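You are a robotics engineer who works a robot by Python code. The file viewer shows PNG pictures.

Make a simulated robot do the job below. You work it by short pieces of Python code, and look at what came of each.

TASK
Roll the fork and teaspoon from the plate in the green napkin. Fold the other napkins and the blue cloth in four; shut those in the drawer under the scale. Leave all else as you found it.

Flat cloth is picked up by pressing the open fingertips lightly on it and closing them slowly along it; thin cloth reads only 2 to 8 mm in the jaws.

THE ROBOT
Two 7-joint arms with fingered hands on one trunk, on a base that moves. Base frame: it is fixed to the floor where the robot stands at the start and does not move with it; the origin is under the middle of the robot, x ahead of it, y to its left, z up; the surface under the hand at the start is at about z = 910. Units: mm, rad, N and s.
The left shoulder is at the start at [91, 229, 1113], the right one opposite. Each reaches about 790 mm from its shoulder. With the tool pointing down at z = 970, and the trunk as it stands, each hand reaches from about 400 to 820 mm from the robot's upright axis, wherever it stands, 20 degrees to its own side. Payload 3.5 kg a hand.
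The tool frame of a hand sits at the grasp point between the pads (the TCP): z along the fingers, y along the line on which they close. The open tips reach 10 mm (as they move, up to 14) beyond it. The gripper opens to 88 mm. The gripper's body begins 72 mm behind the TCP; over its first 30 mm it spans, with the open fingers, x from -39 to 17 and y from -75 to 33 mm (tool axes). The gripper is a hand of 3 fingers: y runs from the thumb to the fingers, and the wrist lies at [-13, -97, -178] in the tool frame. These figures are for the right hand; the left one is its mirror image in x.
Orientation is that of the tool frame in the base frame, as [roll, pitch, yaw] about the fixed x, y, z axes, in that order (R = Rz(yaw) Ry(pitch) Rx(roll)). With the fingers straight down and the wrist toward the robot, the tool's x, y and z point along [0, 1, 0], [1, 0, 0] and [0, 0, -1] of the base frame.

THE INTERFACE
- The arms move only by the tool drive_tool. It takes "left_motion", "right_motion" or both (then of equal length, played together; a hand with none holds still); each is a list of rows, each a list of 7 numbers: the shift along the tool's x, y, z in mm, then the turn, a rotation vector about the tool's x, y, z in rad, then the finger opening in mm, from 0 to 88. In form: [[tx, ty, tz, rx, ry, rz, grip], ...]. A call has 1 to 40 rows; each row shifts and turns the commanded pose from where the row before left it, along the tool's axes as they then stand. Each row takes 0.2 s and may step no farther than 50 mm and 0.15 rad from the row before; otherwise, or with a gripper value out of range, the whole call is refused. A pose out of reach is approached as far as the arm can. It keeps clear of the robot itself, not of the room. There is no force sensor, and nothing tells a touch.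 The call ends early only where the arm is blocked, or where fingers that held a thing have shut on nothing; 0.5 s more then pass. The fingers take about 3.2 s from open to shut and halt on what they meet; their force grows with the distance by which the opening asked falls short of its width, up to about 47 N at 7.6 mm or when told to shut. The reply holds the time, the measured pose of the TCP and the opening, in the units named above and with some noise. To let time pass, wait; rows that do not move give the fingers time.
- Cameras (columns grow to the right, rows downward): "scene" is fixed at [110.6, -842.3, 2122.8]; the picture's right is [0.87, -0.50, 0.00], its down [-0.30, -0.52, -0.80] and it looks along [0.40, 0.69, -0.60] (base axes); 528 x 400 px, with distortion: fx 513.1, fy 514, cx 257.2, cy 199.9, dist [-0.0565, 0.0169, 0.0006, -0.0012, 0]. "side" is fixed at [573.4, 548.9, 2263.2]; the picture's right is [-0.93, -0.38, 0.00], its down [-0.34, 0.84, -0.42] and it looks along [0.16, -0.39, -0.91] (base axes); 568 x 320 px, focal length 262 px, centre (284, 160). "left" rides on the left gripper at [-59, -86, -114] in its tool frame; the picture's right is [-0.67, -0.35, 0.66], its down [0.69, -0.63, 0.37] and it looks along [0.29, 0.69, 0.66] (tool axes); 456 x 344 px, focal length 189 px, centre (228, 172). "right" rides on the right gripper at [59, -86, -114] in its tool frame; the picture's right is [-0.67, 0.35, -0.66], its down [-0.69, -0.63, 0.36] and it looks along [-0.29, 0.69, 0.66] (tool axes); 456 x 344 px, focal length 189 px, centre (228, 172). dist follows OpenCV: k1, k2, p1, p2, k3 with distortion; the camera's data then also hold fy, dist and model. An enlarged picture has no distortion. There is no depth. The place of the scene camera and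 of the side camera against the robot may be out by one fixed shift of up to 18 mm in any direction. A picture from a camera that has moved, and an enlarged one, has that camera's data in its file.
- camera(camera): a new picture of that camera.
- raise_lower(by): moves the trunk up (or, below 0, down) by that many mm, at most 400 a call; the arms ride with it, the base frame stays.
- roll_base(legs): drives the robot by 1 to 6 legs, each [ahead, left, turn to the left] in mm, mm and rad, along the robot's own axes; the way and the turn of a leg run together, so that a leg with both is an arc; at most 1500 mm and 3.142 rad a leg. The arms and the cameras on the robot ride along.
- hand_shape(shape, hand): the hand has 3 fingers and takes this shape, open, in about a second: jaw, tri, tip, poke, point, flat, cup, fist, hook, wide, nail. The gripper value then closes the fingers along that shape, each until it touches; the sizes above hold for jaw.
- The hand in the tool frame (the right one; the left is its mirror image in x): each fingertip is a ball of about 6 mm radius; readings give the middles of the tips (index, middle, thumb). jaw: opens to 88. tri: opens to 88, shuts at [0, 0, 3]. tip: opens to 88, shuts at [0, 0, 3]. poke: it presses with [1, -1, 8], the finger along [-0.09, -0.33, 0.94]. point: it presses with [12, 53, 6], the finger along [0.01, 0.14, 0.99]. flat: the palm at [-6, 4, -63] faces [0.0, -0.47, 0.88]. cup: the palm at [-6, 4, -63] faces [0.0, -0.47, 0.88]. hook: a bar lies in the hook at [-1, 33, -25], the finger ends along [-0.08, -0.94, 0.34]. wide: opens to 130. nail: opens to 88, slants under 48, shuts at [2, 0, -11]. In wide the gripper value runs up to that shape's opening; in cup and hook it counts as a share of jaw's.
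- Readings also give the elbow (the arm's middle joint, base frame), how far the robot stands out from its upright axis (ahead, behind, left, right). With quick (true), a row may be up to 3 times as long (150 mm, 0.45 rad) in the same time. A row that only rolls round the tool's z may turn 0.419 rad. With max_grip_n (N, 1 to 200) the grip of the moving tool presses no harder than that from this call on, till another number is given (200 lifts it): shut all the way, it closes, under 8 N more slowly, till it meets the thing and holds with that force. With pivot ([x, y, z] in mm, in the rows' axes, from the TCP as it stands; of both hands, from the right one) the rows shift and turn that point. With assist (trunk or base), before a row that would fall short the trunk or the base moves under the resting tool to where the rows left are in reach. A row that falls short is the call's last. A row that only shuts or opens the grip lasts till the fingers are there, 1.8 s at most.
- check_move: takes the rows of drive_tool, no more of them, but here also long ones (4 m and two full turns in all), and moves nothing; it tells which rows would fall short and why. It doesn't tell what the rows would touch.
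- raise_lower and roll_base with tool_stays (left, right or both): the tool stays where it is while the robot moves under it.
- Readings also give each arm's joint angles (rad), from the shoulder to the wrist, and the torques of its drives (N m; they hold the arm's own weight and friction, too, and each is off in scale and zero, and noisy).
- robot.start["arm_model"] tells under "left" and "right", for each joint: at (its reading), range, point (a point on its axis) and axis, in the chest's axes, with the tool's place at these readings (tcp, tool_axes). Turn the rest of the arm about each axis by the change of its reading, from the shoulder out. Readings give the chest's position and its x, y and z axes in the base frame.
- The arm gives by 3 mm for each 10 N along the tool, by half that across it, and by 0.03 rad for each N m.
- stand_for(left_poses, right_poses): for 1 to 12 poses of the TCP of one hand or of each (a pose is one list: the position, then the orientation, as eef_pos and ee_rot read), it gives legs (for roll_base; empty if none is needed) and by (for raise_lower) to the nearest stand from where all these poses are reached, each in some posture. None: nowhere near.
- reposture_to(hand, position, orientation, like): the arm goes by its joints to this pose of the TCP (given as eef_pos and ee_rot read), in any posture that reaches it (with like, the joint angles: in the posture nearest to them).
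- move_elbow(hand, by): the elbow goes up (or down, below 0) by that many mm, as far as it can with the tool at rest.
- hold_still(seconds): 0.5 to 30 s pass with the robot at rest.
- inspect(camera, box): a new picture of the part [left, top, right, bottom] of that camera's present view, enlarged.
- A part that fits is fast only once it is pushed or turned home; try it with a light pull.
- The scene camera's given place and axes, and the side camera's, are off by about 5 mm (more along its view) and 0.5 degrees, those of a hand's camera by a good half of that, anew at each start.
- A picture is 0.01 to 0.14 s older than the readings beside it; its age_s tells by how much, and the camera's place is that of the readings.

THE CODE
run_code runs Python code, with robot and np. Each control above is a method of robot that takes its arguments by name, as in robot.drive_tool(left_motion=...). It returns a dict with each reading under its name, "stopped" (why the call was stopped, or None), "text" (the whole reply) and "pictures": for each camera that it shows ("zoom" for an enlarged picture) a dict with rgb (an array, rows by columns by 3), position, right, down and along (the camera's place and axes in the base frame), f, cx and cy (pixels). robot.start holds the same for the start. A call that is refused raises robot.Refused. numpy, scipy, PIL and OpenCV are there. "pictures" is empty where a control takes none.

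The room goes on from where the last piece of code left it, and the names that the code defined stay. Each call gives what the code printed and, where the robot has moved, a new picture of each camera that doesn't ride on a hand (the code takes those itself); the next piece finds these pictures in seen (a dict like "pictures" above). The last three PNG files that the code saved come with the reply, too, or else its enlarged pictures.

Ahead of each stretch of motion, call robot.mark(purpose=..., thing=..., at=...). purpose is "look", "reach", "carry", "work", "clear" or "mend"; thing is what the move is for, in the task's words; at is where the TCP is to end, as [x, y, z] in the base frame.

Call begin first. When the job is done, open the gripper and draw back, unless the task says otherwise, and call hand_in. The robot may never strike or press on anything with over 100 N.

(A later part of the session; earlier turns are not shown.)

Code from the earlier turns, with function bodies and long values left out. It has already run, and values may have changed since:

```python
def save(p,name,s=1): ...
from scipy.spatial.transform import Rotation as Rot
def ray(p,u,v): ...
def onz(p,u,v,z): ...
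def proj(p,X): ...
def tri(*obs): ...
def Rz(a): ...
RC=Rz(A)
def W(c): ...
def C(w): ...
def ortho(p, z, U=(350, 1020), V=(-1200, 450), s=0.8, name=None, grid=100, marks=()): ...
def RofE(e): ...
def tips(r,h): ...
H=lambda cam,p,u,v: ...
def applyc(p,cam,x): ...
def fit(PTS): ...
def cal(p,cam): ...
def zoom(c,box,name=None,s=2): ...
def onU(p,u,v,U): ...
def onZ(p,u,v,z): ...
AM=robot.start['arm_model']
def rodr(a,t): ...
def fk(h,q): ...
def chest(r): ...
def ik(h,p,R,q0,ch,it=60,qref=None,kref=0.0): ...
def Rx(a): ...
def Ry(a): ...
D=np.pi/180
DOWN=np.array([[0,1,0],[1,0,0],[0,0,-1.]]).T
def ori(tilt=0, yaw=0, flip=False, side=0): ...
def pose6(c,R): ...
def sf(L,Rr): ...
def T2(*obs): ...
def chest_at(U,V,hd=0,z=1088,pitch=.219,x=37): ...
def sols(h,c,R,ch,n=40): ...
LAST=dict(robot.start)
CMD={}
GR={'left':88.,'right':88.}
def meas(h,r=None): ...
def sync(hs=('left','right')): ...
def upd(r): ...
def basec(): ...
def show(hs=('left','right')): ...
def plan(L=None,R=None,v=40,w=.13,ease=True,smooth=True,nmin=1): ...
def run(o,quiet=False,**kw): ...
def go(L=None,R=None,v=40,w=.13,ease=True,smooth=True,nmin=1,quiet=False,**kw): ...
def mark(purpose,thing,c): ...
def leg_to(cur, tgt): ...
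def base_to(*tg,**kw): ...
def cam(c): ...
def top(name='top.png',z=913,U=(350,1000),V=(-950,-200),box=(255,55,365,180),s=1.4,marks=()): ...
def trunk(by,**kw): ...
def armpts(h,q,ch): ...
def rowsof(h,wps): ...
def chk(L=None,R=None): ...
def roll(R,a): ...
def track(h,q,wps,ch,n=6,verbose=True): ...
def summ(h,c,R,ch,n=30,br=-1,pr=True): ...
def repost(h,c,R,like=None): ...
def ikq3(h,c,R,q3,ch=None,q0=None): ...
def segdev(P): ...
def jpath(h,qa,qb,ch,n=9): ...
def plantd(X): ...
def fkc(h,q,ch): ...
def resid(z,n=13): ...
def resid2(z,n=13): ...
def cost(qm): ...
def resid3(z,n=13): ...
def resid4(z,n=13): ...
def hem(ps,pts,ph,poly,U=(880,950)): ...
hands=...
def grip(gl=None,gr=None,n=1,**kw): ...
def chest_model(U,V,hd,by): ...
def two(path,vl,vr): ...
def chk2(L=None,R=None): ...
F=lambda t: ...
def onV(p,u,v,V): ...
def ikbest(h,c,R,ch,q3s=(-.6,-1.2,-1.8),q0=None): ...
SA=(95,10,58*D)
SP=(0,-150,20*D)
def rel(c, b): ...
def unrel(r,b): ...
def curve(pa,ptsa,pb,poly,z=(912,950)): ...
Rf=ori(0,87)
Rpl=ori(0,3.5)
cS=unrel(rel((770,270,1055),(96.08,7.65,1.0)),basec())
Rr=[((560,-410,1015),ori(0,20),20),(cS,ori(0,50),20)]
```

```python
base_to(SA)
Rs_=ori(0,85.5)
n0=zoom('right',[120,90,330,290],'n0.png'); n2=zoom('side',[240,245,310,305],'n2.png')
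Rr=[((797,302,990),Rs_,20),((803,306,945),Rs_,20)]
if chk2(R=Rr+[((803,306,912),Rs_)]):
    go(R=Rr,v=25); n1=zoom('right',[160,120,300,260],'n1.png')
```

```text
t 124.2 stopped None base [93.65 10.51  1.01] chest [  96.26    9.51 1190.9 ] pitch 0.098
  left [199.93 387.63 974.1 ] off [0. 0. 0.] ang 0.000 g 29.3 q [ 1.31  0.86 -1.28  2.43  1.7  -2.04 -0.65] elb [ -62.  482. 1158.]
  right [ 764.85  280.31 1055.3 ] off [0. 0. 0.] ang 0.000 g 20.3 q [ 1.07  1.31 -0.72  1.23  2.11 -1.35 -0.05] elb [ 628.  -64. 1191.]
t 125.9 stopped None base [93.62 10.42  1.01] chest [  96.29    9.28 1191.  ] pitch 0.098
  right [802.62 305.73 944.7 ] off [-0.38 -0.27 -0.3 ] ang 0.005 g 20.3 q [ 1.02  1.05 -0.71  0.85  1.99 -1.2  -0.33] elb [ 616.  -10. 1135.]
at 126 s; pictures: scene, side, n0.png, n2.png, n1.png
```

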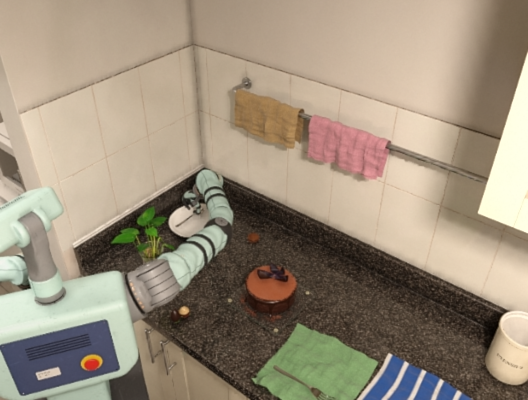

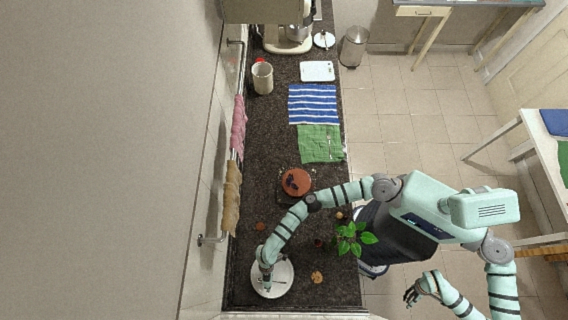

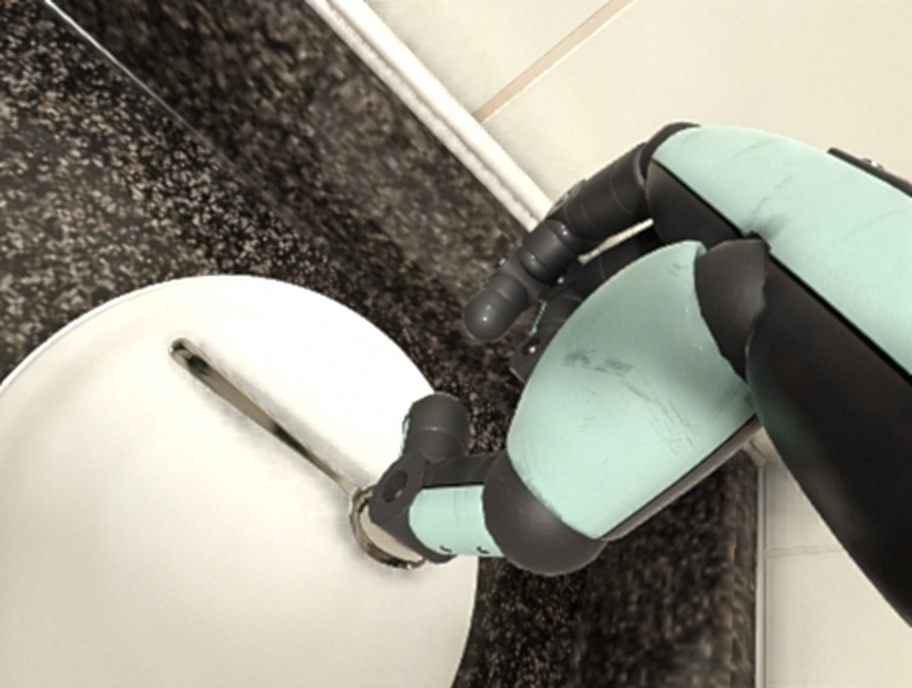

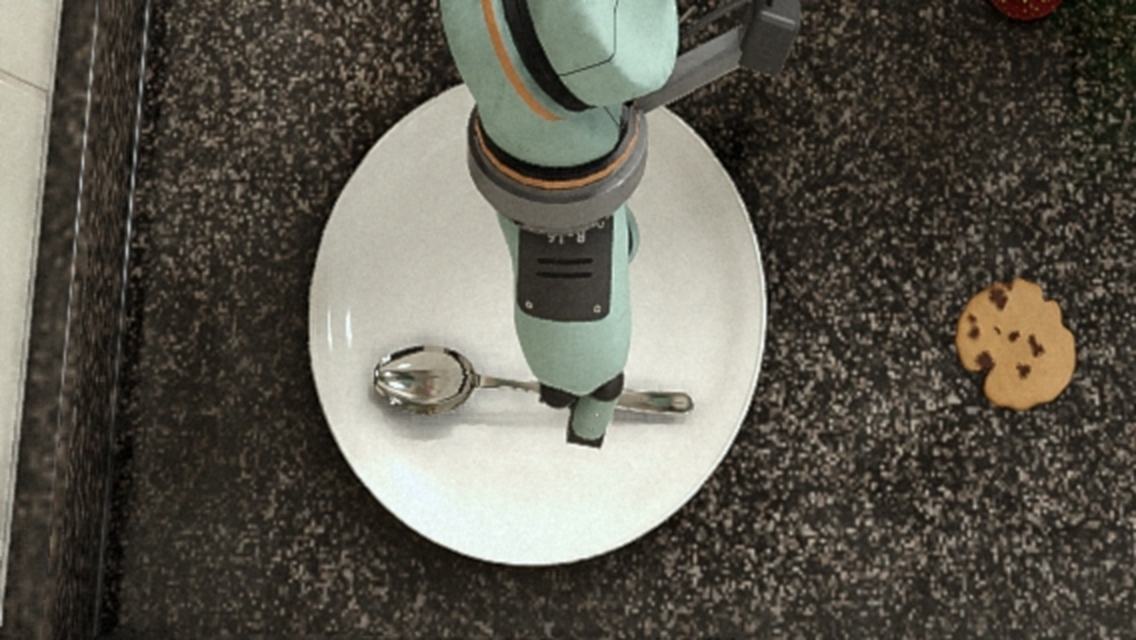

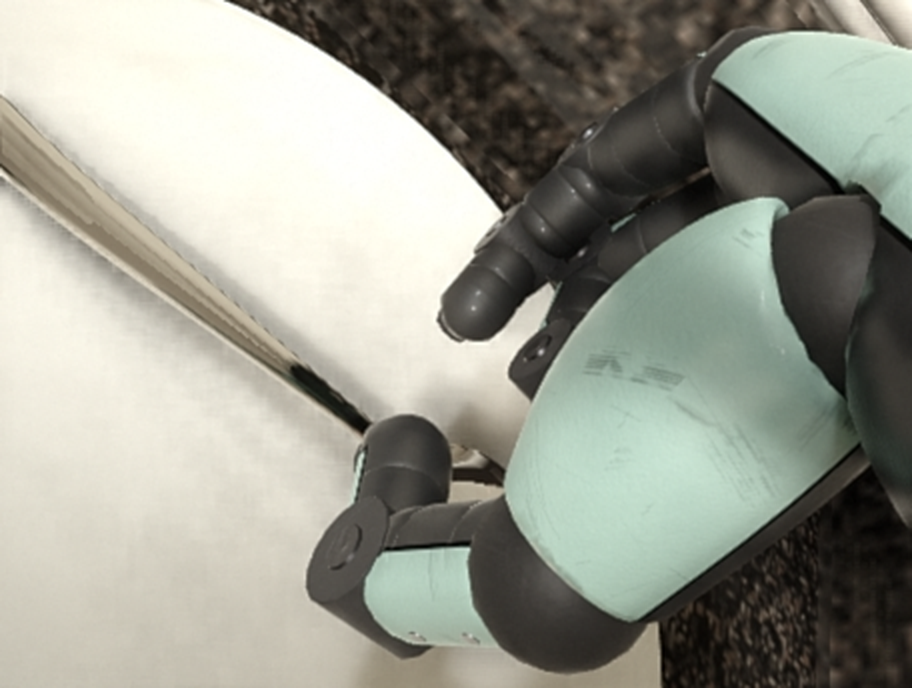

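```python
curve(n2,[(670,402),(625,397),(530,386),(510,383)],n1,[(0,134),(100,213),(200,295),(300,377),(365,428),(420,472)])
curve(n0,[(230,396),(280,432),(310,456),(335,476)],n1,[(0,134),(100,213),(200,295),(300,377),(365,428),(420,472)])
```

```text
[734.1 312.2 924. ] 0.2
   [753.5 310.5 926.2] 0.5
   [794.5 306.8 930.2] 0.3
   [803.1 305.8 931.8] 0.1
   [748.5 304.  936.2] 0.2
   [773.6 307.3 930.2] 0.1
   [789.1 306.8 930.4] 0.2
   [801.8 305.5 932.4] 0.2
at 126 s; pictures: none, as the robot has not moved
```

```python
go(R=[((801,306.5,920),Rs_)],v=10)
grip(None,0,n=2,max_grip_n=8); print(LAST['right_fingertips'])
mark('carry','teaspoon',(500,-420,915))
go(R=[((801,306.5,948),Rs_)],v=8,ease=False)
n1=zoom('right',[100,80,340,300],'n1.png')
n3=zoom('scene',[165,175,235,240],'n3.png')
```

```text
t 127.2 stopped None base [93.62 10.42  1.01] chest [  96.29    9.28 1191.  ] pitch 0.098
  right [801.39 306.42 920.1 ] off [ 0.39 -0.08  0.1 ] ang 0.005 g 20.3 q [ 1.    1.02 -0.7   0.82  1.97 -1.16 -0.38] elb [ 612.   -6. 1123.]
t 129.0 stopped None base [93.62 10.42  1.01] chest [  96.16    9.23 1191.  ] pitch 0.098
  right [801.24 306.58 920.6 ] off [0.24 0.08 0.6 ] ang 0.005 g 0.3 q [ 1.    1.02 -0.7   0.82  1.97 -1.16 -0.38] elb [ 612.   -6. 1123.]
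[[3.8, 3.3, -10.8], [-6.7, -3.3, -45.4], [2.0, -8.8, -11.7]]
t 130.3 stopped None base [93.62 10.42  1.01] chest [  96.29    9.28 1190.9 ] pitch 0.098
  right [801.08 305.89 948.  ] off [ 0.08 -0.61  0.  ] ang 0.005 g 0.0 q [ 1.02  1.06 -0.7   0.87  1.98 -1.21 -0.31] elb [ 616.  -11. 1136.]
at 130 s; pictures: scene, side, n1.png, n3.png
```

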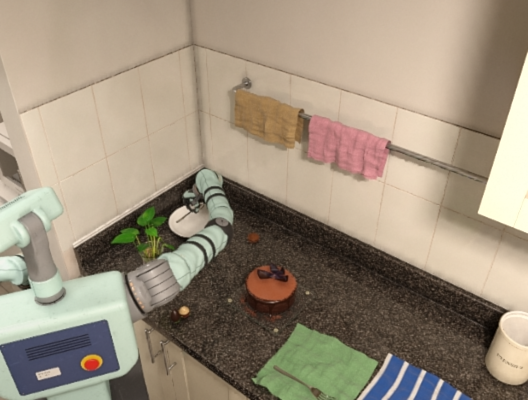

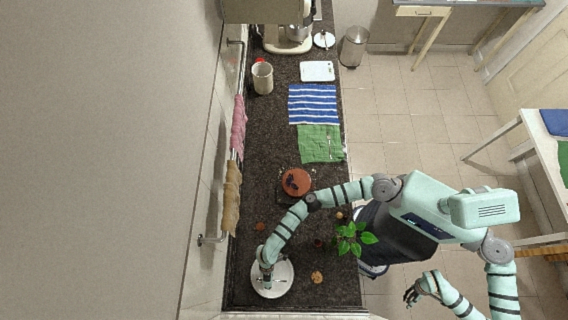

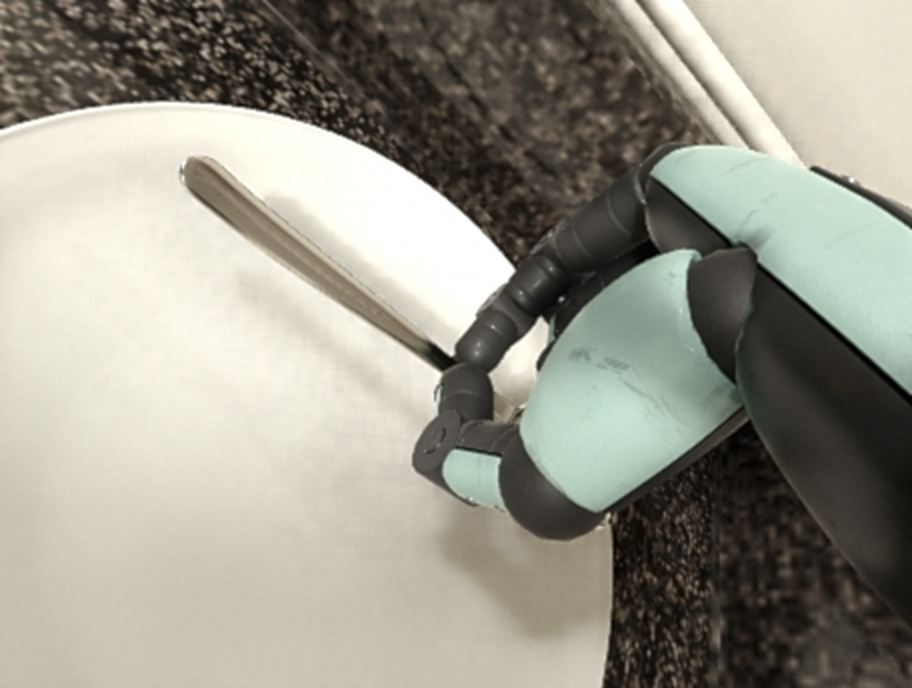

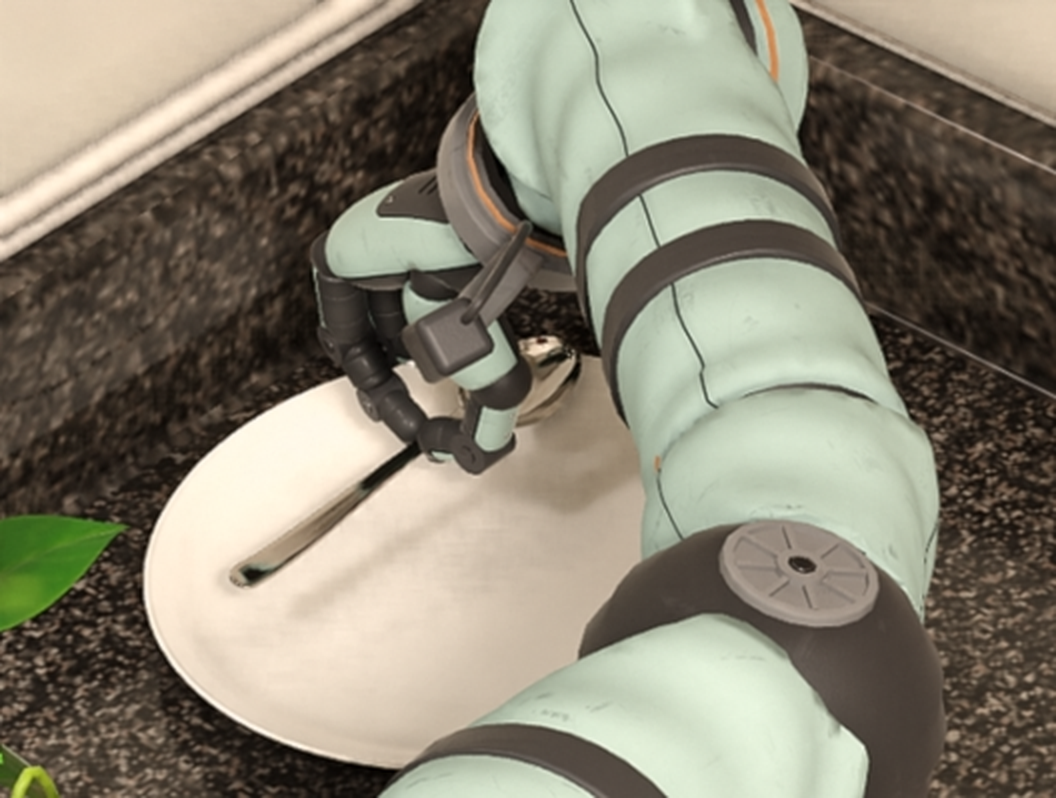

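```python
go(R=[((797,300,985),Rs_),((765,250,1060),Rs_)],v=24)
base_to(SP)
Rpl=ori(0,2)
Rr=[((560,-425,1000),ori(0,16)),((488,-440,942),Rpl)]
if chk2(R=Rr+[((488,-440,920),Rpl)]):
    go(R=Rr,v=24,w=.09)
    n1=zoom('right',[60,40,400,330],'n1.png')
    n2=zoom('side',[315,122,350,165],'n2.png')
```

```text
t 132.1 stopped None base [93.62 10.42  1.01] chest [  96.27    8.97 1190.3 ] pitch 0.098
  right [ 764.73  249.71 1060.2 ] off [-0.27 -0.29  0.2 ] ang 0.005 g 0.0 q [ 0.99  1.42 -0.68  1.34  2.13 -1.31 -0.01] elb [ 627.  -98. 1199.]
t 134.1 stopped None base [  -2.04 -154.29    0.35] chest [  -0.34 -157.1  1190.3 ] pitch 0.095
  left [315.49  79.42 974.9 ] off [0. 0. 0.] ang 0.000 g 29.3 q [ 1.31  0.86 -1.27  2.42  1.7  -2.04 -0.66] elb [ 168.  318. 1157.]
  right [ 676.29 -376.07 1060.2 ] off [0. 0. 0.] ang 0.000 g 0.0 q [ 0.99  1.41 -0.69  1.34  2.12 -1.31 -0.01] elb [ 356. -563. 1198.]
t 137.0 stopped None base [  -2.04 -154.29    0.35] chest [   1.67 -154.12 1190.3 ] pitch 0.097
  right [ 489.43 -438.75  941.6 ] off [ 1.43  1.25 -0.4 ] ang 0.004 g 0.0 q [ 0.44  2.02 -0.91  2.32  0.88 -0.78  1.77] elb [ 239. -620. 1302.]
at 137 s; pictures: scene, side, n1.png, n2.png
```

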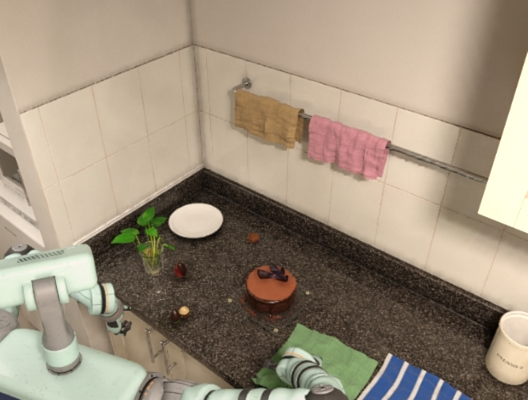

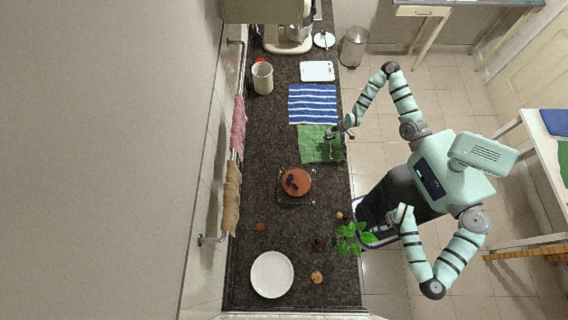

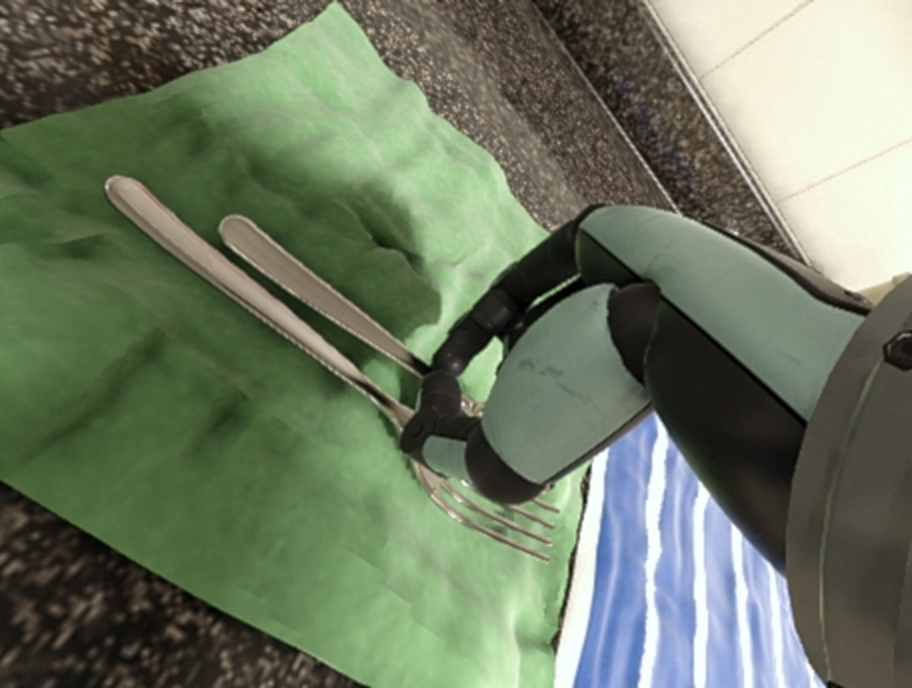

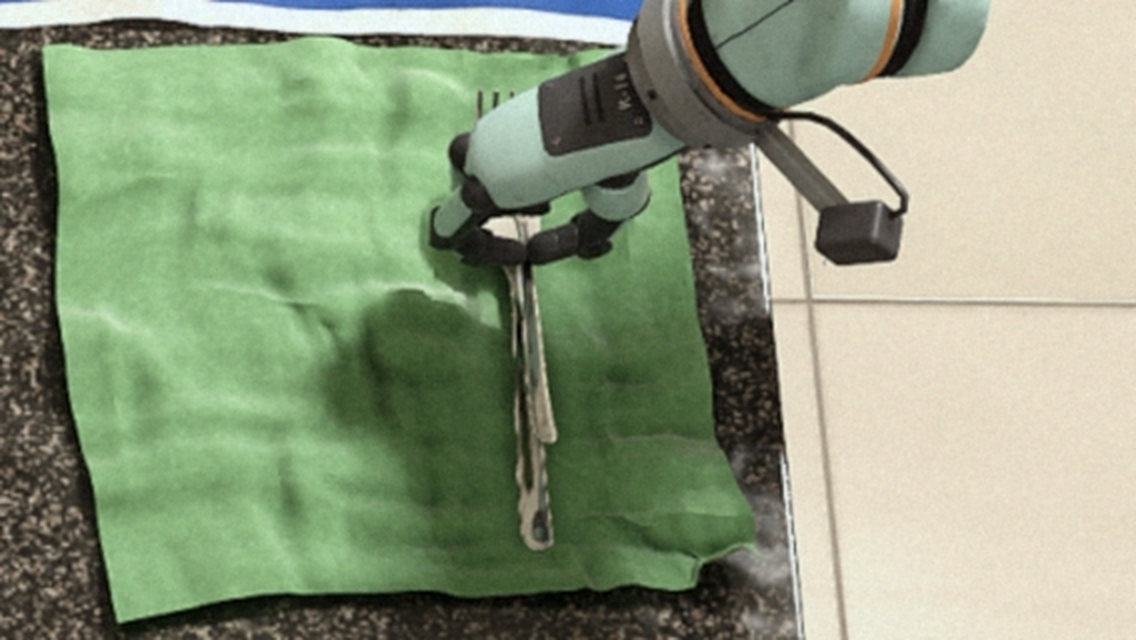

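```python
se=T2((n1,226,222),(n2,547,441))[0]; fe=T2((n1,112,184),(n2,538,549))[0]; print(se,fe,T2((n1,392,408),(n2,517,282)))
pin=C(tips(LAST,'right'))[[0,2]].mean(0); print(pin)
ang=np.degrees(np.arctan2(pin[0]-se[0],se[1]-pin[1])); print('spoon angle',ang)
Rpl=ori(0,2+np.clip(0.6-ang,-5,5))
go(R=[((486.5,-440,923.5),Rpl)],v=7)
mark('clear','teaspoon',(488,-440,960))
grip(None,18)
go(R=[((487,-440,960),Rpl,18)],v=15,ease=False)
n1=zoom('right',[60,40,400,330],'n1.png')
n2=zoom('side',[315,122,350,165],'n2.png')
```

```text
[ 482.11 -359.72  938.35] [ 482.9  -327.04  911.03] (array([ 486.1 , -438.01,  920.81]), [0.5, 0.5])
[ 485.71 -436.03  952.01]
spoon angle 2.7032841330947943
t 138.3 stopped None base [  -2.04 -154.29    0.35] chest [   1.67 -154.12 1190.3 ] pitch 0.097
  right [ 488.28 -438.95  923.1 ] off [ 1.78  1.05 -0.4 ] ang 0.006 g 0.0 q [ 0.43  1.95 -0.92  2.31  0.82 -0.84  1.85] elb [ 248. -623. 1284.]
t 139.6 stopped None base [  -2.04 -154.29    0.35] chest [   1.57 -154.08 1190.3 ] pitch 0.097
  right [ 487.85 -438.67  923.3 ] off [ 1.35  1.33 -0.2 ] ang 0.006 g 18.3 q [ 0.43  1.95 -0.92  2.31  0.82 -0.84  1.86] elb [ 248. -623. 1284.]
t 140.8 stopped None base [  -2.04 -154.29    0.35] chest [   1.57 -154.08 1190.3 ] pitch 0.097
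  right [ 488.85 -438.31  959.9 ] off [ 1.85  1.69 -0.1 ] ang 0.006 g 18.6 q [ 0.46  2.06 -0.87  2.34  0.96 -0.8   1.77] elb [ 233. -616. 1315.]
at 141 s; pictures: scene, side, n1.png, n2.png
```

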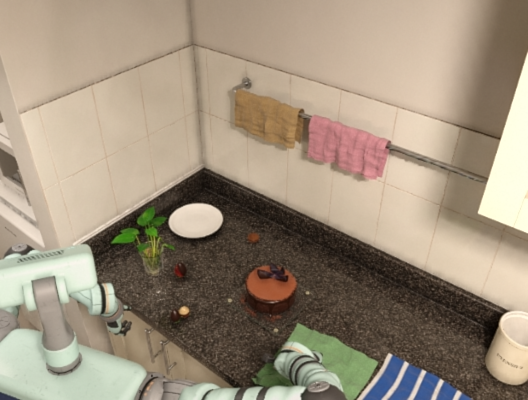

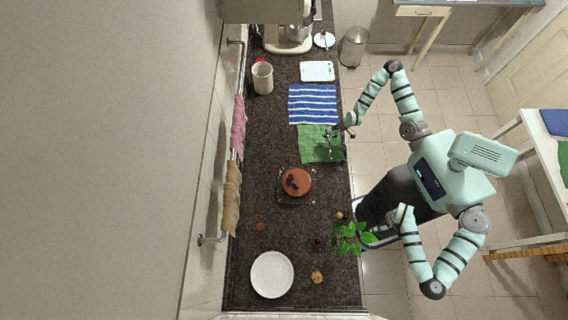

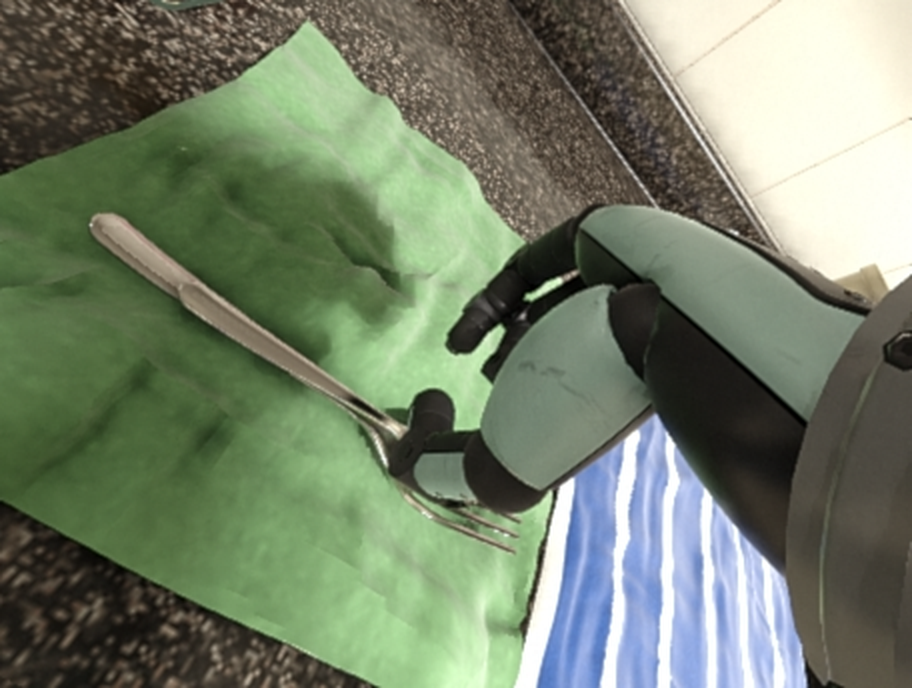

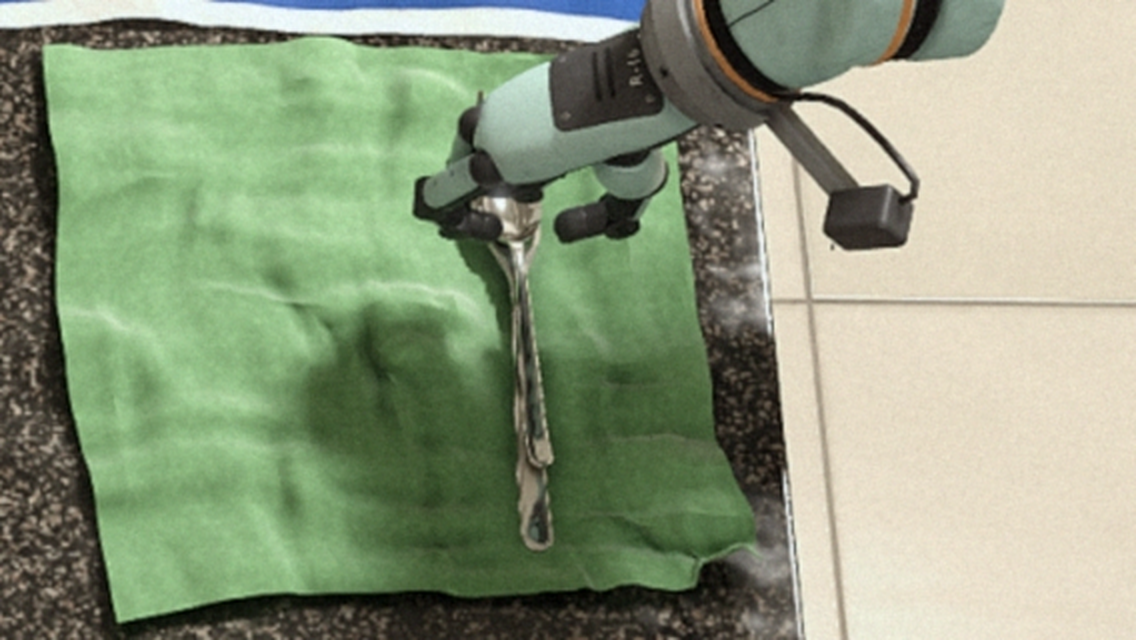

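```python
def OL(h,t,lean=0,yaw=0):
    # palm-down, tilted t about V, the hand leaning outward by lean
    s=1 if h=='right' else -1
    return RC@Rz(yaw*D)@Ry(-t*D)@Rx(s*lean*D)@DOWN
print(C(OL('right',0,10)[:,2]),C(OL('left',0,10)[:,2]))
for by in(100,200):
  for Ub in(20,60,100):
    ch_=chest_model(Ub,-426,0,by); o=[]
    for U,z,t in[(432,918,0),(490,928,42),(550,928,42),(520,940,-45),(520,940,-65),(570,940,-65)]:
        b_=ikbest('right',(U,-487,z),OL('right',t,10),ch_,q3s=(-.8,-1.6)); o.append('%d/%d:%s'%(U,t,'--' if b_ is None else '%.2f q4 %.1f q7 %.1f'%(b_[0],b_[1][3],b_[1][6])))
    print(by,Ub,' | '.join(o))
```

```text
[-0.    0.17 -0.98] [ 0.   -0.17 -0.98]
100 20 432/0:0.31 q4 2.2 q7 1.7 | 490/42:0.41 q4 2.1 q7 1.2 | 550/42:0.59 q4 1.9 q7 1.1 | 520/-45:0.81 q4 1.2 q7 1.6 | 520/-65:0.45 q4 0.5 q7 1.5 | 570/-65:--
100 60 432/0:0.19 q4 2.3 q7 1.8 | 490/42:0.31 q4 2.2 q7 0.8 | 550/42:0.47 q4 2.0 q7 1.2 | 520/-45:0.79 q4 1.4 q7 1.8 | 520/-65:0.39 q4 1.0 q7 1.7 | 570/-65:0.16 q4 0.2 q7 1.3
100 100 432/0:0.07 q4 2.4 q7 1.9 | 490/42:0.22 q4 2.3 q7 0.9 | 550/42:0.36 q4 2.2 q7 0.8 | 520/-45:0.78 q4 1.6 q7 1.9 | 520/-65:0.40 q4 1.3 q7 1.9 | 570/-65:0.39 q4 0.9 q7 1.7
200 20 432/0:0.60 q4 1.9 q7 1.3 | 490/42:0.78 q4 1.7 q7 1.9 | 550/42:0.76 q4 1.5 q7 1.8 | 520/-45:0.72 q4 0.8 q7 1.2 | 520/-65:-- | 570/-65:--
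200 60 432/0:0.47 q4 2.0 q7 1.4 | 490/42:0.67 q4 1.8 q7 1.9 | 550/42:0.82 q4 1.7 q7 1.9 | 520/-45:0.88 q4 1.1 q7 1.4 | 520/-65:-- | 570/-65:--
200 100 432/0:0.36 q4 2.2 q7 1.5 | 490/42:0.58 q4 1.9 q7 2.0 | 550/42:0.72 q4 1.8 q7 1.9 | 520/-45:0.91 q4 1.4 q7 1.5 | 520/-65:0.68 q4 0.8 q7 1.5 | 570/-65:--
at 141 s; pictures: none, as the robot has not moved
```

```python
mark('reach','green napkin',(432,-428,918))
base_to((15,-395,16*D),(65,-426,0),tool_stays='right')
r=upd(robot.hand_shape(shape='jaw',hand='right')); GR['right']=88.
pt=top(U=(330,760),V=(-620,-220),box=(290,105,365,175),s=2.2,z=914)
k3=zoom('scene',[240,310,380,400],'k3.png')
```

```text
t 148.7 stopped None base [  67.44 -427.16   -0.  ] chest [  68.63 -425.48 1190.3 ] pitch 0.098
  left [ 444.34 -314.4   973.9 ] off [0. 0. 0.] ang 0.000 g 29.3 q [ 1.32  0.86 -1.28  2.43  1.7  -2.04 -0.65] elb [ 387.  -43. 1158.]
  right [ 488.68 -438.46  960.  ] off [0. 0. 0.] ang 0.000 g 18.6 q [ 1.24  0.55 -1.16  2.09  1.44 -2.24  2.4 ] elb [ 403. -735. 1105.]
at 150 s; pictures: scene, side, top.png, k3.png
```

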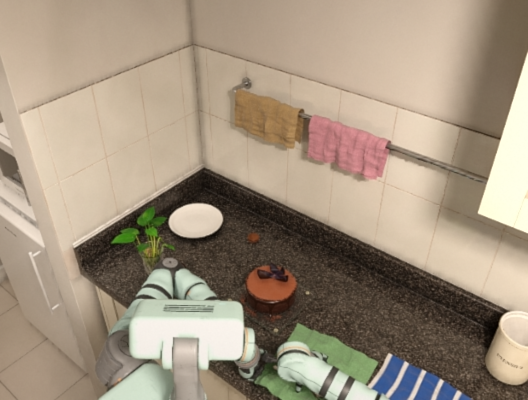

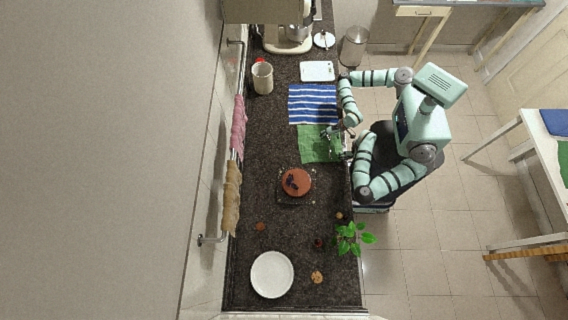

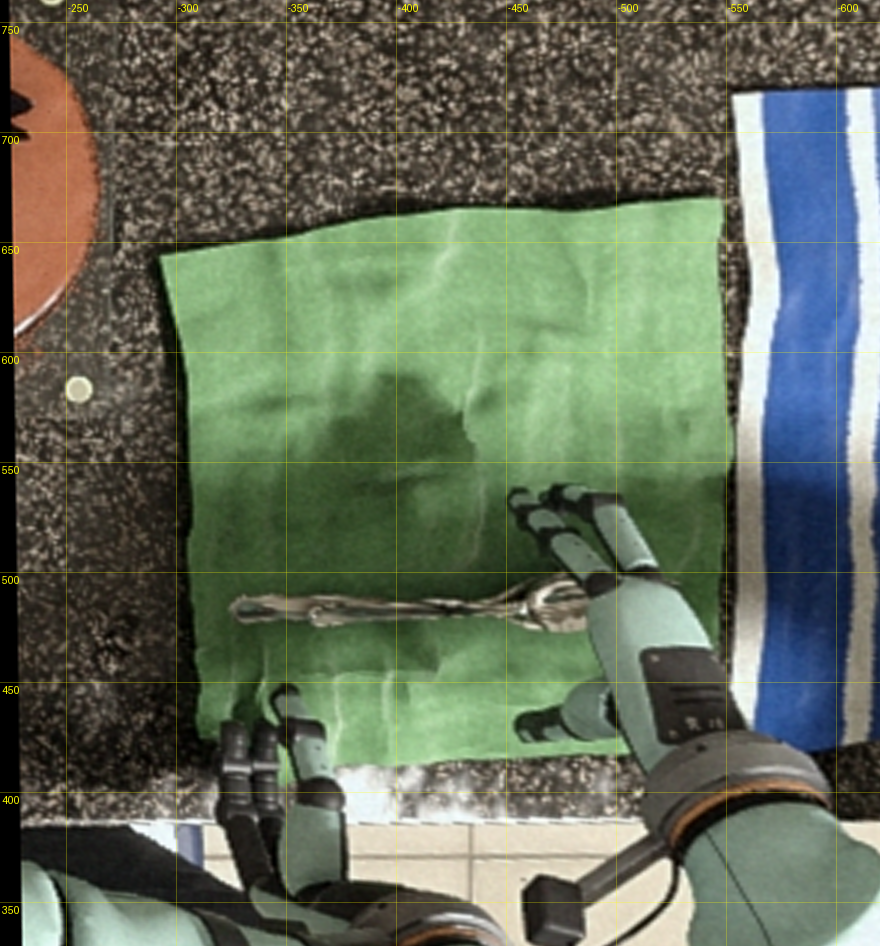

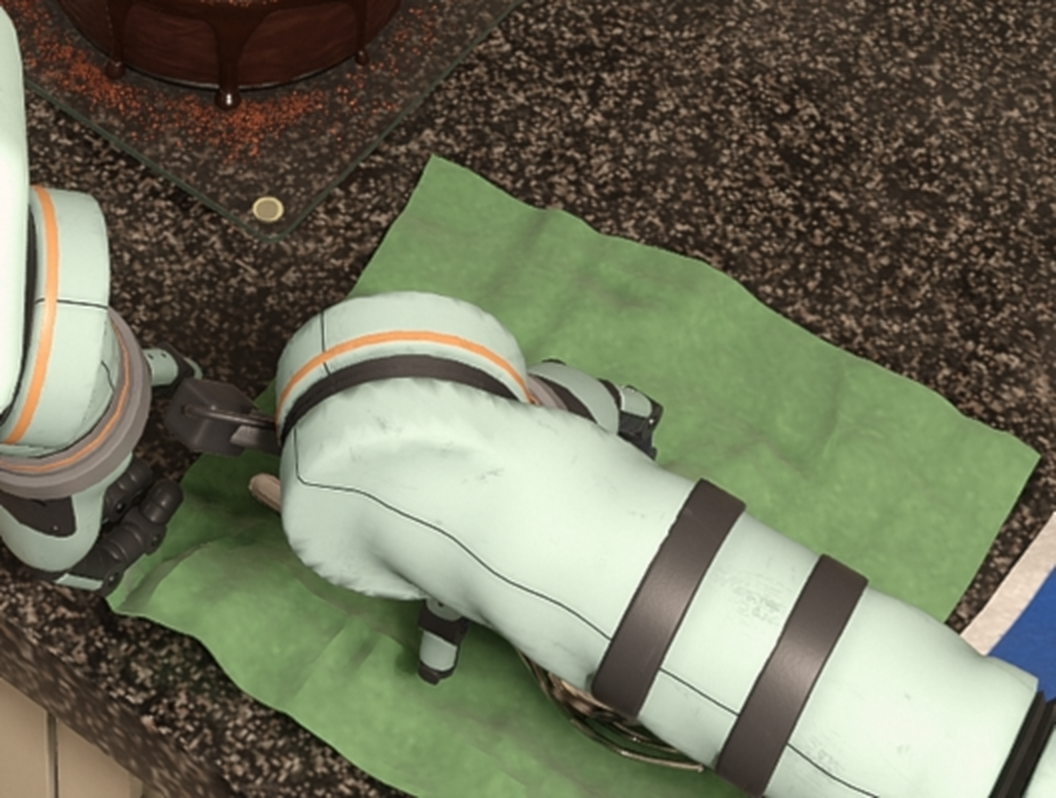

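```python
def rolldir(h):  # tool-frame axis of the last joint (positive sense)
    m=AM[h]; return np.array(m['tool_axes'])@np.array(m['axis'][6])
def via_roll(h,Ra,Rb,sign,fr):
    # orientation a share fr of the way from Ra to Rb, by half a turn of the last joint plus the small rest
    a=rolldir(h); Rh=Ra@rodr(a,sign*np.pi); rest=Rot.from_matrix(Rb@Rh.T).as_rotvec()
    return Rot.from_rotvec(rest*fr).as_matrix()@Ra@rodr(a,sign*np.pi*fr)
Ra=CMD['left'][1]; RL=OL('left',0,2); RR=OL('right',0,2)
L=[((445,-318,985),via_roll('left',Ra,RL,1,.33),22),((440,-332,980),via_roll('left',Ra,RL,1,.66)),((431,-354,955),RL),((430,-355,932),RL)]
Rr=[((465,-505,965),OL('right',0,1),22),((450,-520,960),RR),((440,-517,950),RR),((439,-516,932),RR)]
if chk2(L=L+[((430,-355,918),RL)],R=Rr+[((439,-516,918),RR)]):
    go(L=L,R=Rr,v=30,w=.14); print(LAST['left_fingertips'],LAST['right_fingertips'])
    hl,hr=hands(box=(100,80,340,300))
```

```text
t 155.8 stopped None base [  67.39 -427.03   -0.  ] chest [  68.16 -426.15 1190.3 ] pitch 0.098
  left [ 429.61 -355.67  932.5 ] off [-0.39 -0.67  0.5 ] ang 0.004 g 21.5 q [ 1.27  0.79 -1.4   2.4   1.31 -2.08  2.56] elb [ 389.  -56. 1134.]
  right [ 438.77 -517.6   931.8 ] off [-0.23 -1.6  -0.2 ] ang 0.003 g 23.2 q [ 1.03  0.81 -1.17  2.41  1.27 -2.15  2.38] elb [ 354. -822. 1084.]
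[[-5.5, 16.7, 3.1], [9.3, 17.2, 2.9], [-0.1, -16.9, 2.6]] [[5.3, 16.6, 2.0], [-9.3, 16.5, 2.4], [0.6, -17.0, 2.4]]
at 156 s; pictures: scene, side, h.png
```

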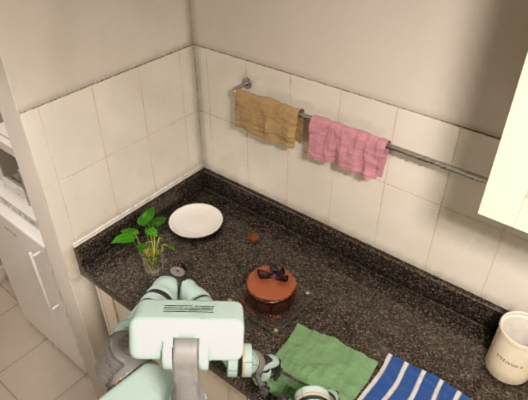

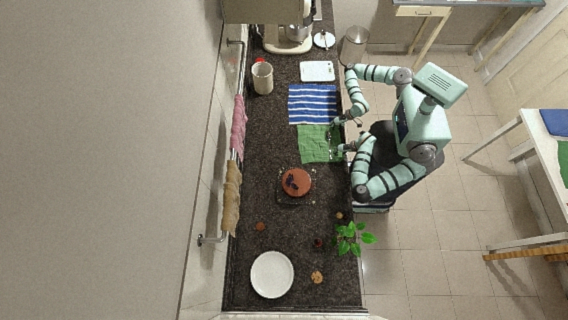

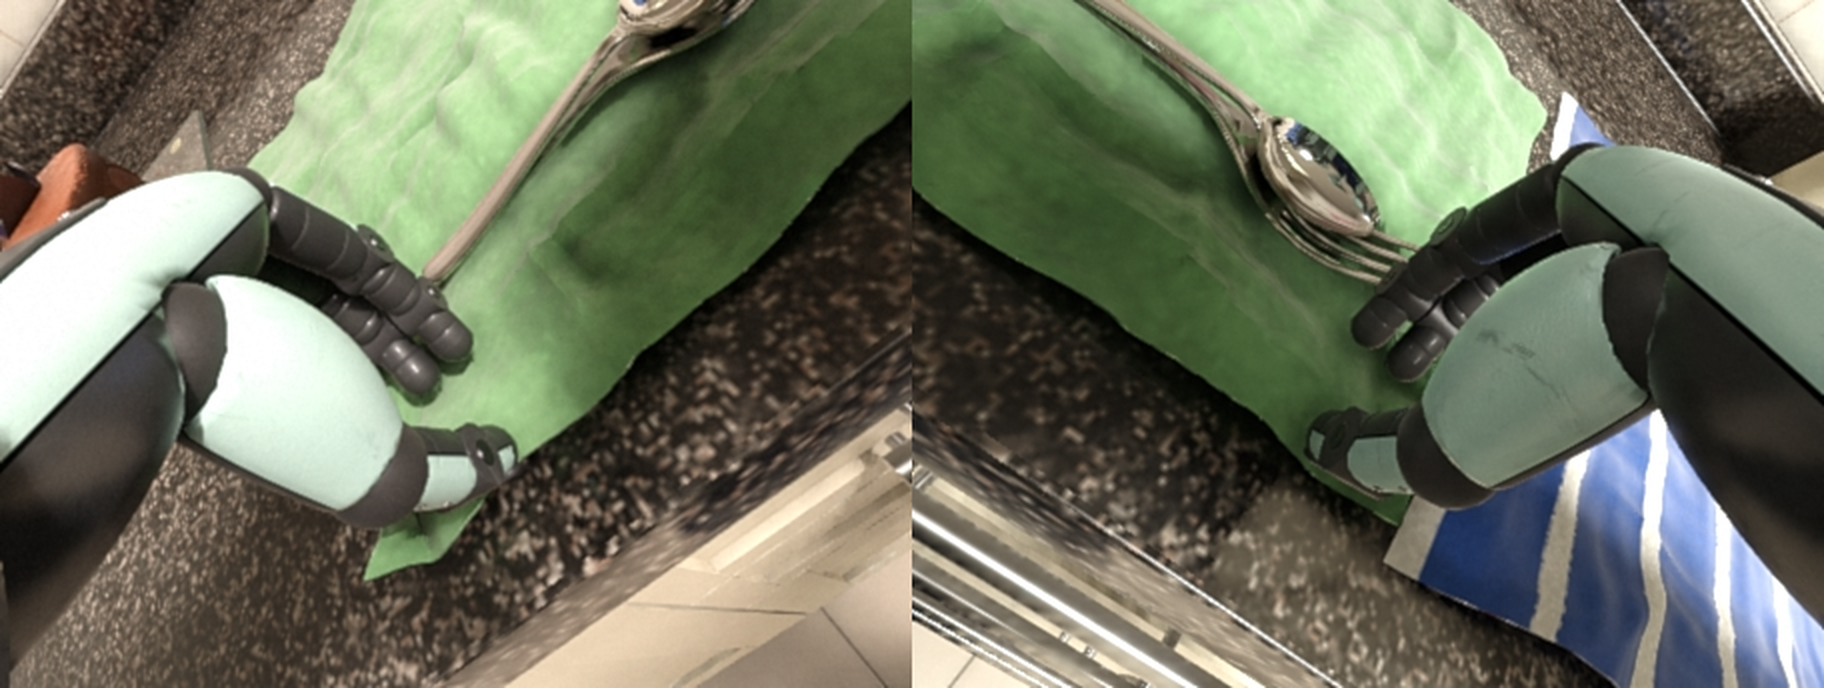

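```python
go(L=[((430,-355,918.3),RL)],R=[((439,-515,917.8),RR)],v=8)
grip(0,0,n=1,max_grip_n=10); print(LAST['left_fingertips'],LAST['right_fingertips'])
hl,hr=hands(box=(130,110,330,300))
```

```text
t 156.7 stopped None base [  67.48 -427.07   -0.  ] chest [  66.5  -426.26 1190.6 ] pitch 0.096
  left [ 429.89 -355.77  921.2 ] off [-0.11 -0.77  2.9 ] ang 0.006 g 22.3 q [ 1.24  0.78 -1.41  2.38  1.25 -2.06  2.54] elb [ 386.  -55. 1124.]
  right [ 439.04 -516.63  919.9 ] off [ 0.04 -1.63  2.1 ] ang 0.005 g 23.5 q [ 1.    0.8  -1.18  2.38  1.21 -2.12  2.35] elb [ 350. -822. 1076.]
t 158.7 stopped None base [  67.35 -427.13   -0.  ] chest [  65.87 -426.23 1190.4 ] pitch 0.096
  left [ 429.69 -356.02  922.1 ] off [-0.31 -1.02  3.8 ] ang 0.006 g 0.0 q [ 1.24  0.79 -1.41  2.38  1.25 -2.05  2.54] elb [ 386.  -55. 1125.]
  right [ 438.33 -516.25  920.6 ] off [-0.67 -1.25  2.8 ] ang 0.005 g 0.0 q [ 1.01  0.8  -1.18  2.38  1.22 -2.12  2.35] elb [ 351. -822. 1076.]
[[-3.5, 2.6, 3.1], [9.5, 2.2, 3.4], [1.0, -7.2, 3.2]] [[6.5, 1.8, 2.7], [-9.4, 0.9, 2.5], [-0.1, -4.9, 2.6]]
at 159 s; pictures: scene, side, h.png
```

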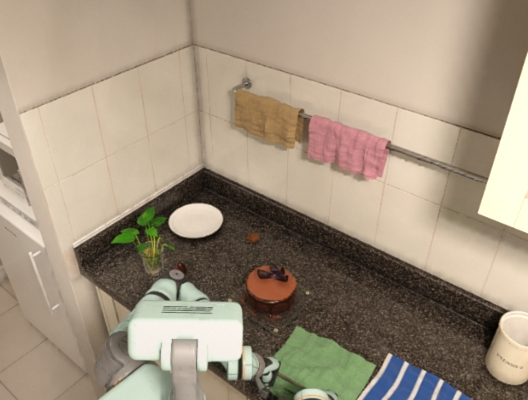

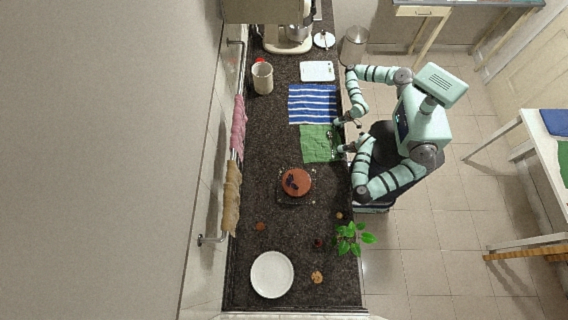

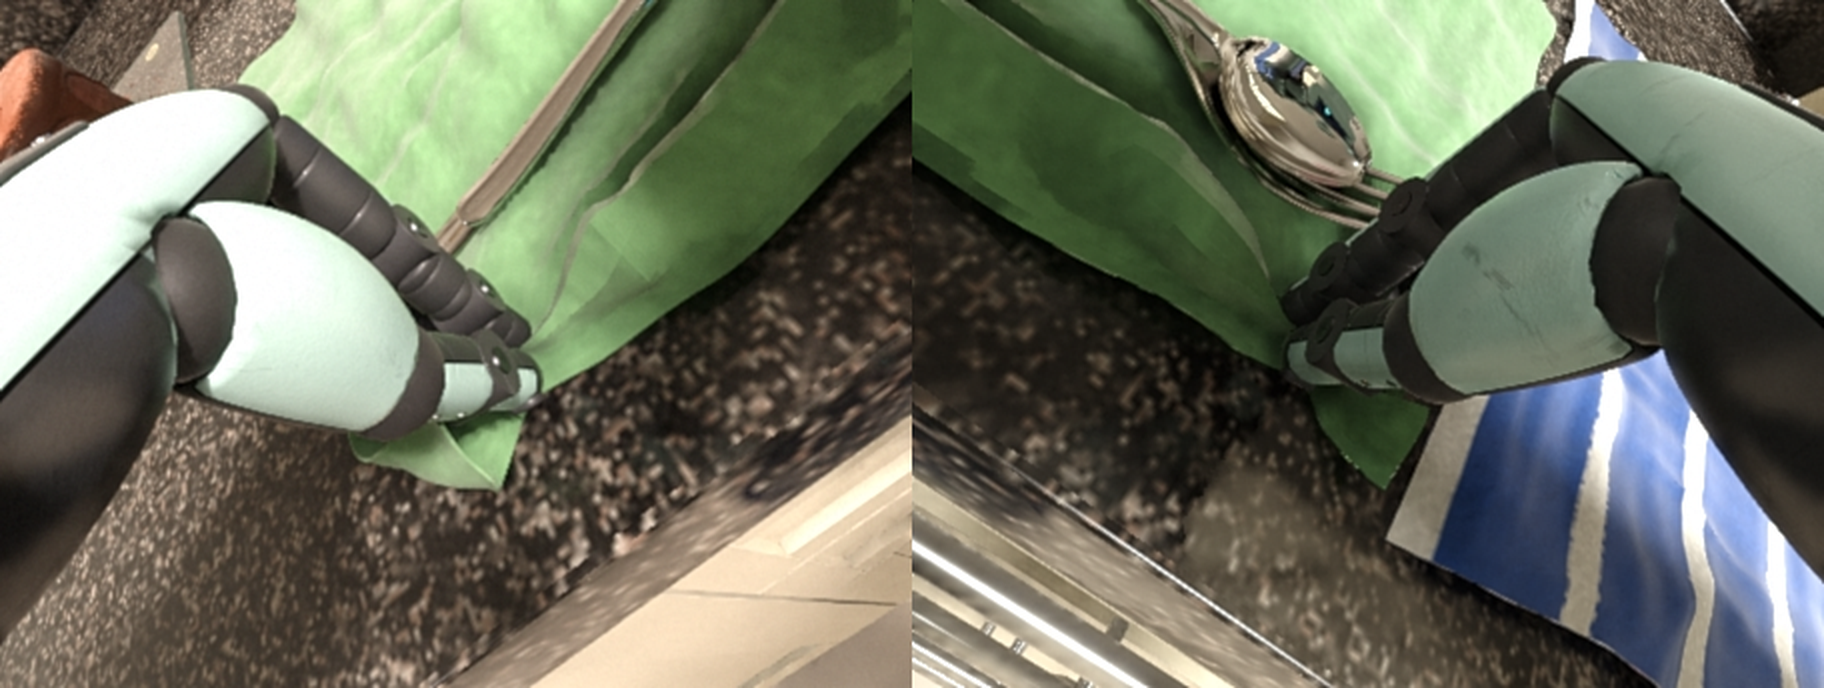

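```python
mark('work','green napkin',(510,-435,940))
go(L=[((433,-356,932),OL('left',-3,2)),((450,-356,950),OL('left',-15,2))],R=[((441,-515,932),OL('right',-3,2)),((455,-515,950),OL('right',-15,2))],v=9,w=.07)
print(LAST['left_fingertips'],LAST['right_fingertips'])
hl,hr=hands(box=(60,40,400,330))
def side(name='s.png',box=(305,118,355,170)): return zoom('side',box,name)
n2=side()
```

```text
t 160.5 stopped None base [  67.39 -427.03   -0.  ] chest [  68.47 -426.16 1190.1 ] pitch 0.098
  left [ 450.28 -357.1   951.2 ] off [ 0.28 -1.1   1.2 ] ang 0.005 g 0.0 q [ 1.33  0.83 -1.25  2.22  1.62 -1.89  2.27] elb [ 391.  -50. 1159.]
  right [ 454.97 -516.45  950.  ] off [-0.03 -1.45  0.  ] ang 0.004 g 0.0 q [ 1.13  0.83 -1.04  2.22  1.64 -2.06  2.2 ] elb [ 368. -818. 1112.]
[[-3.5, 2.6, 3.1], [8.3, 1.4, 2.6], [1.0, -7.2, 3.2]] [[4.0, 1.4, 3.3], [-8.9, 1.7, 3.7], [-1.5, -4.1, 3.1]]
at 161 s; pictures: scene, side, h.png, s.png
```

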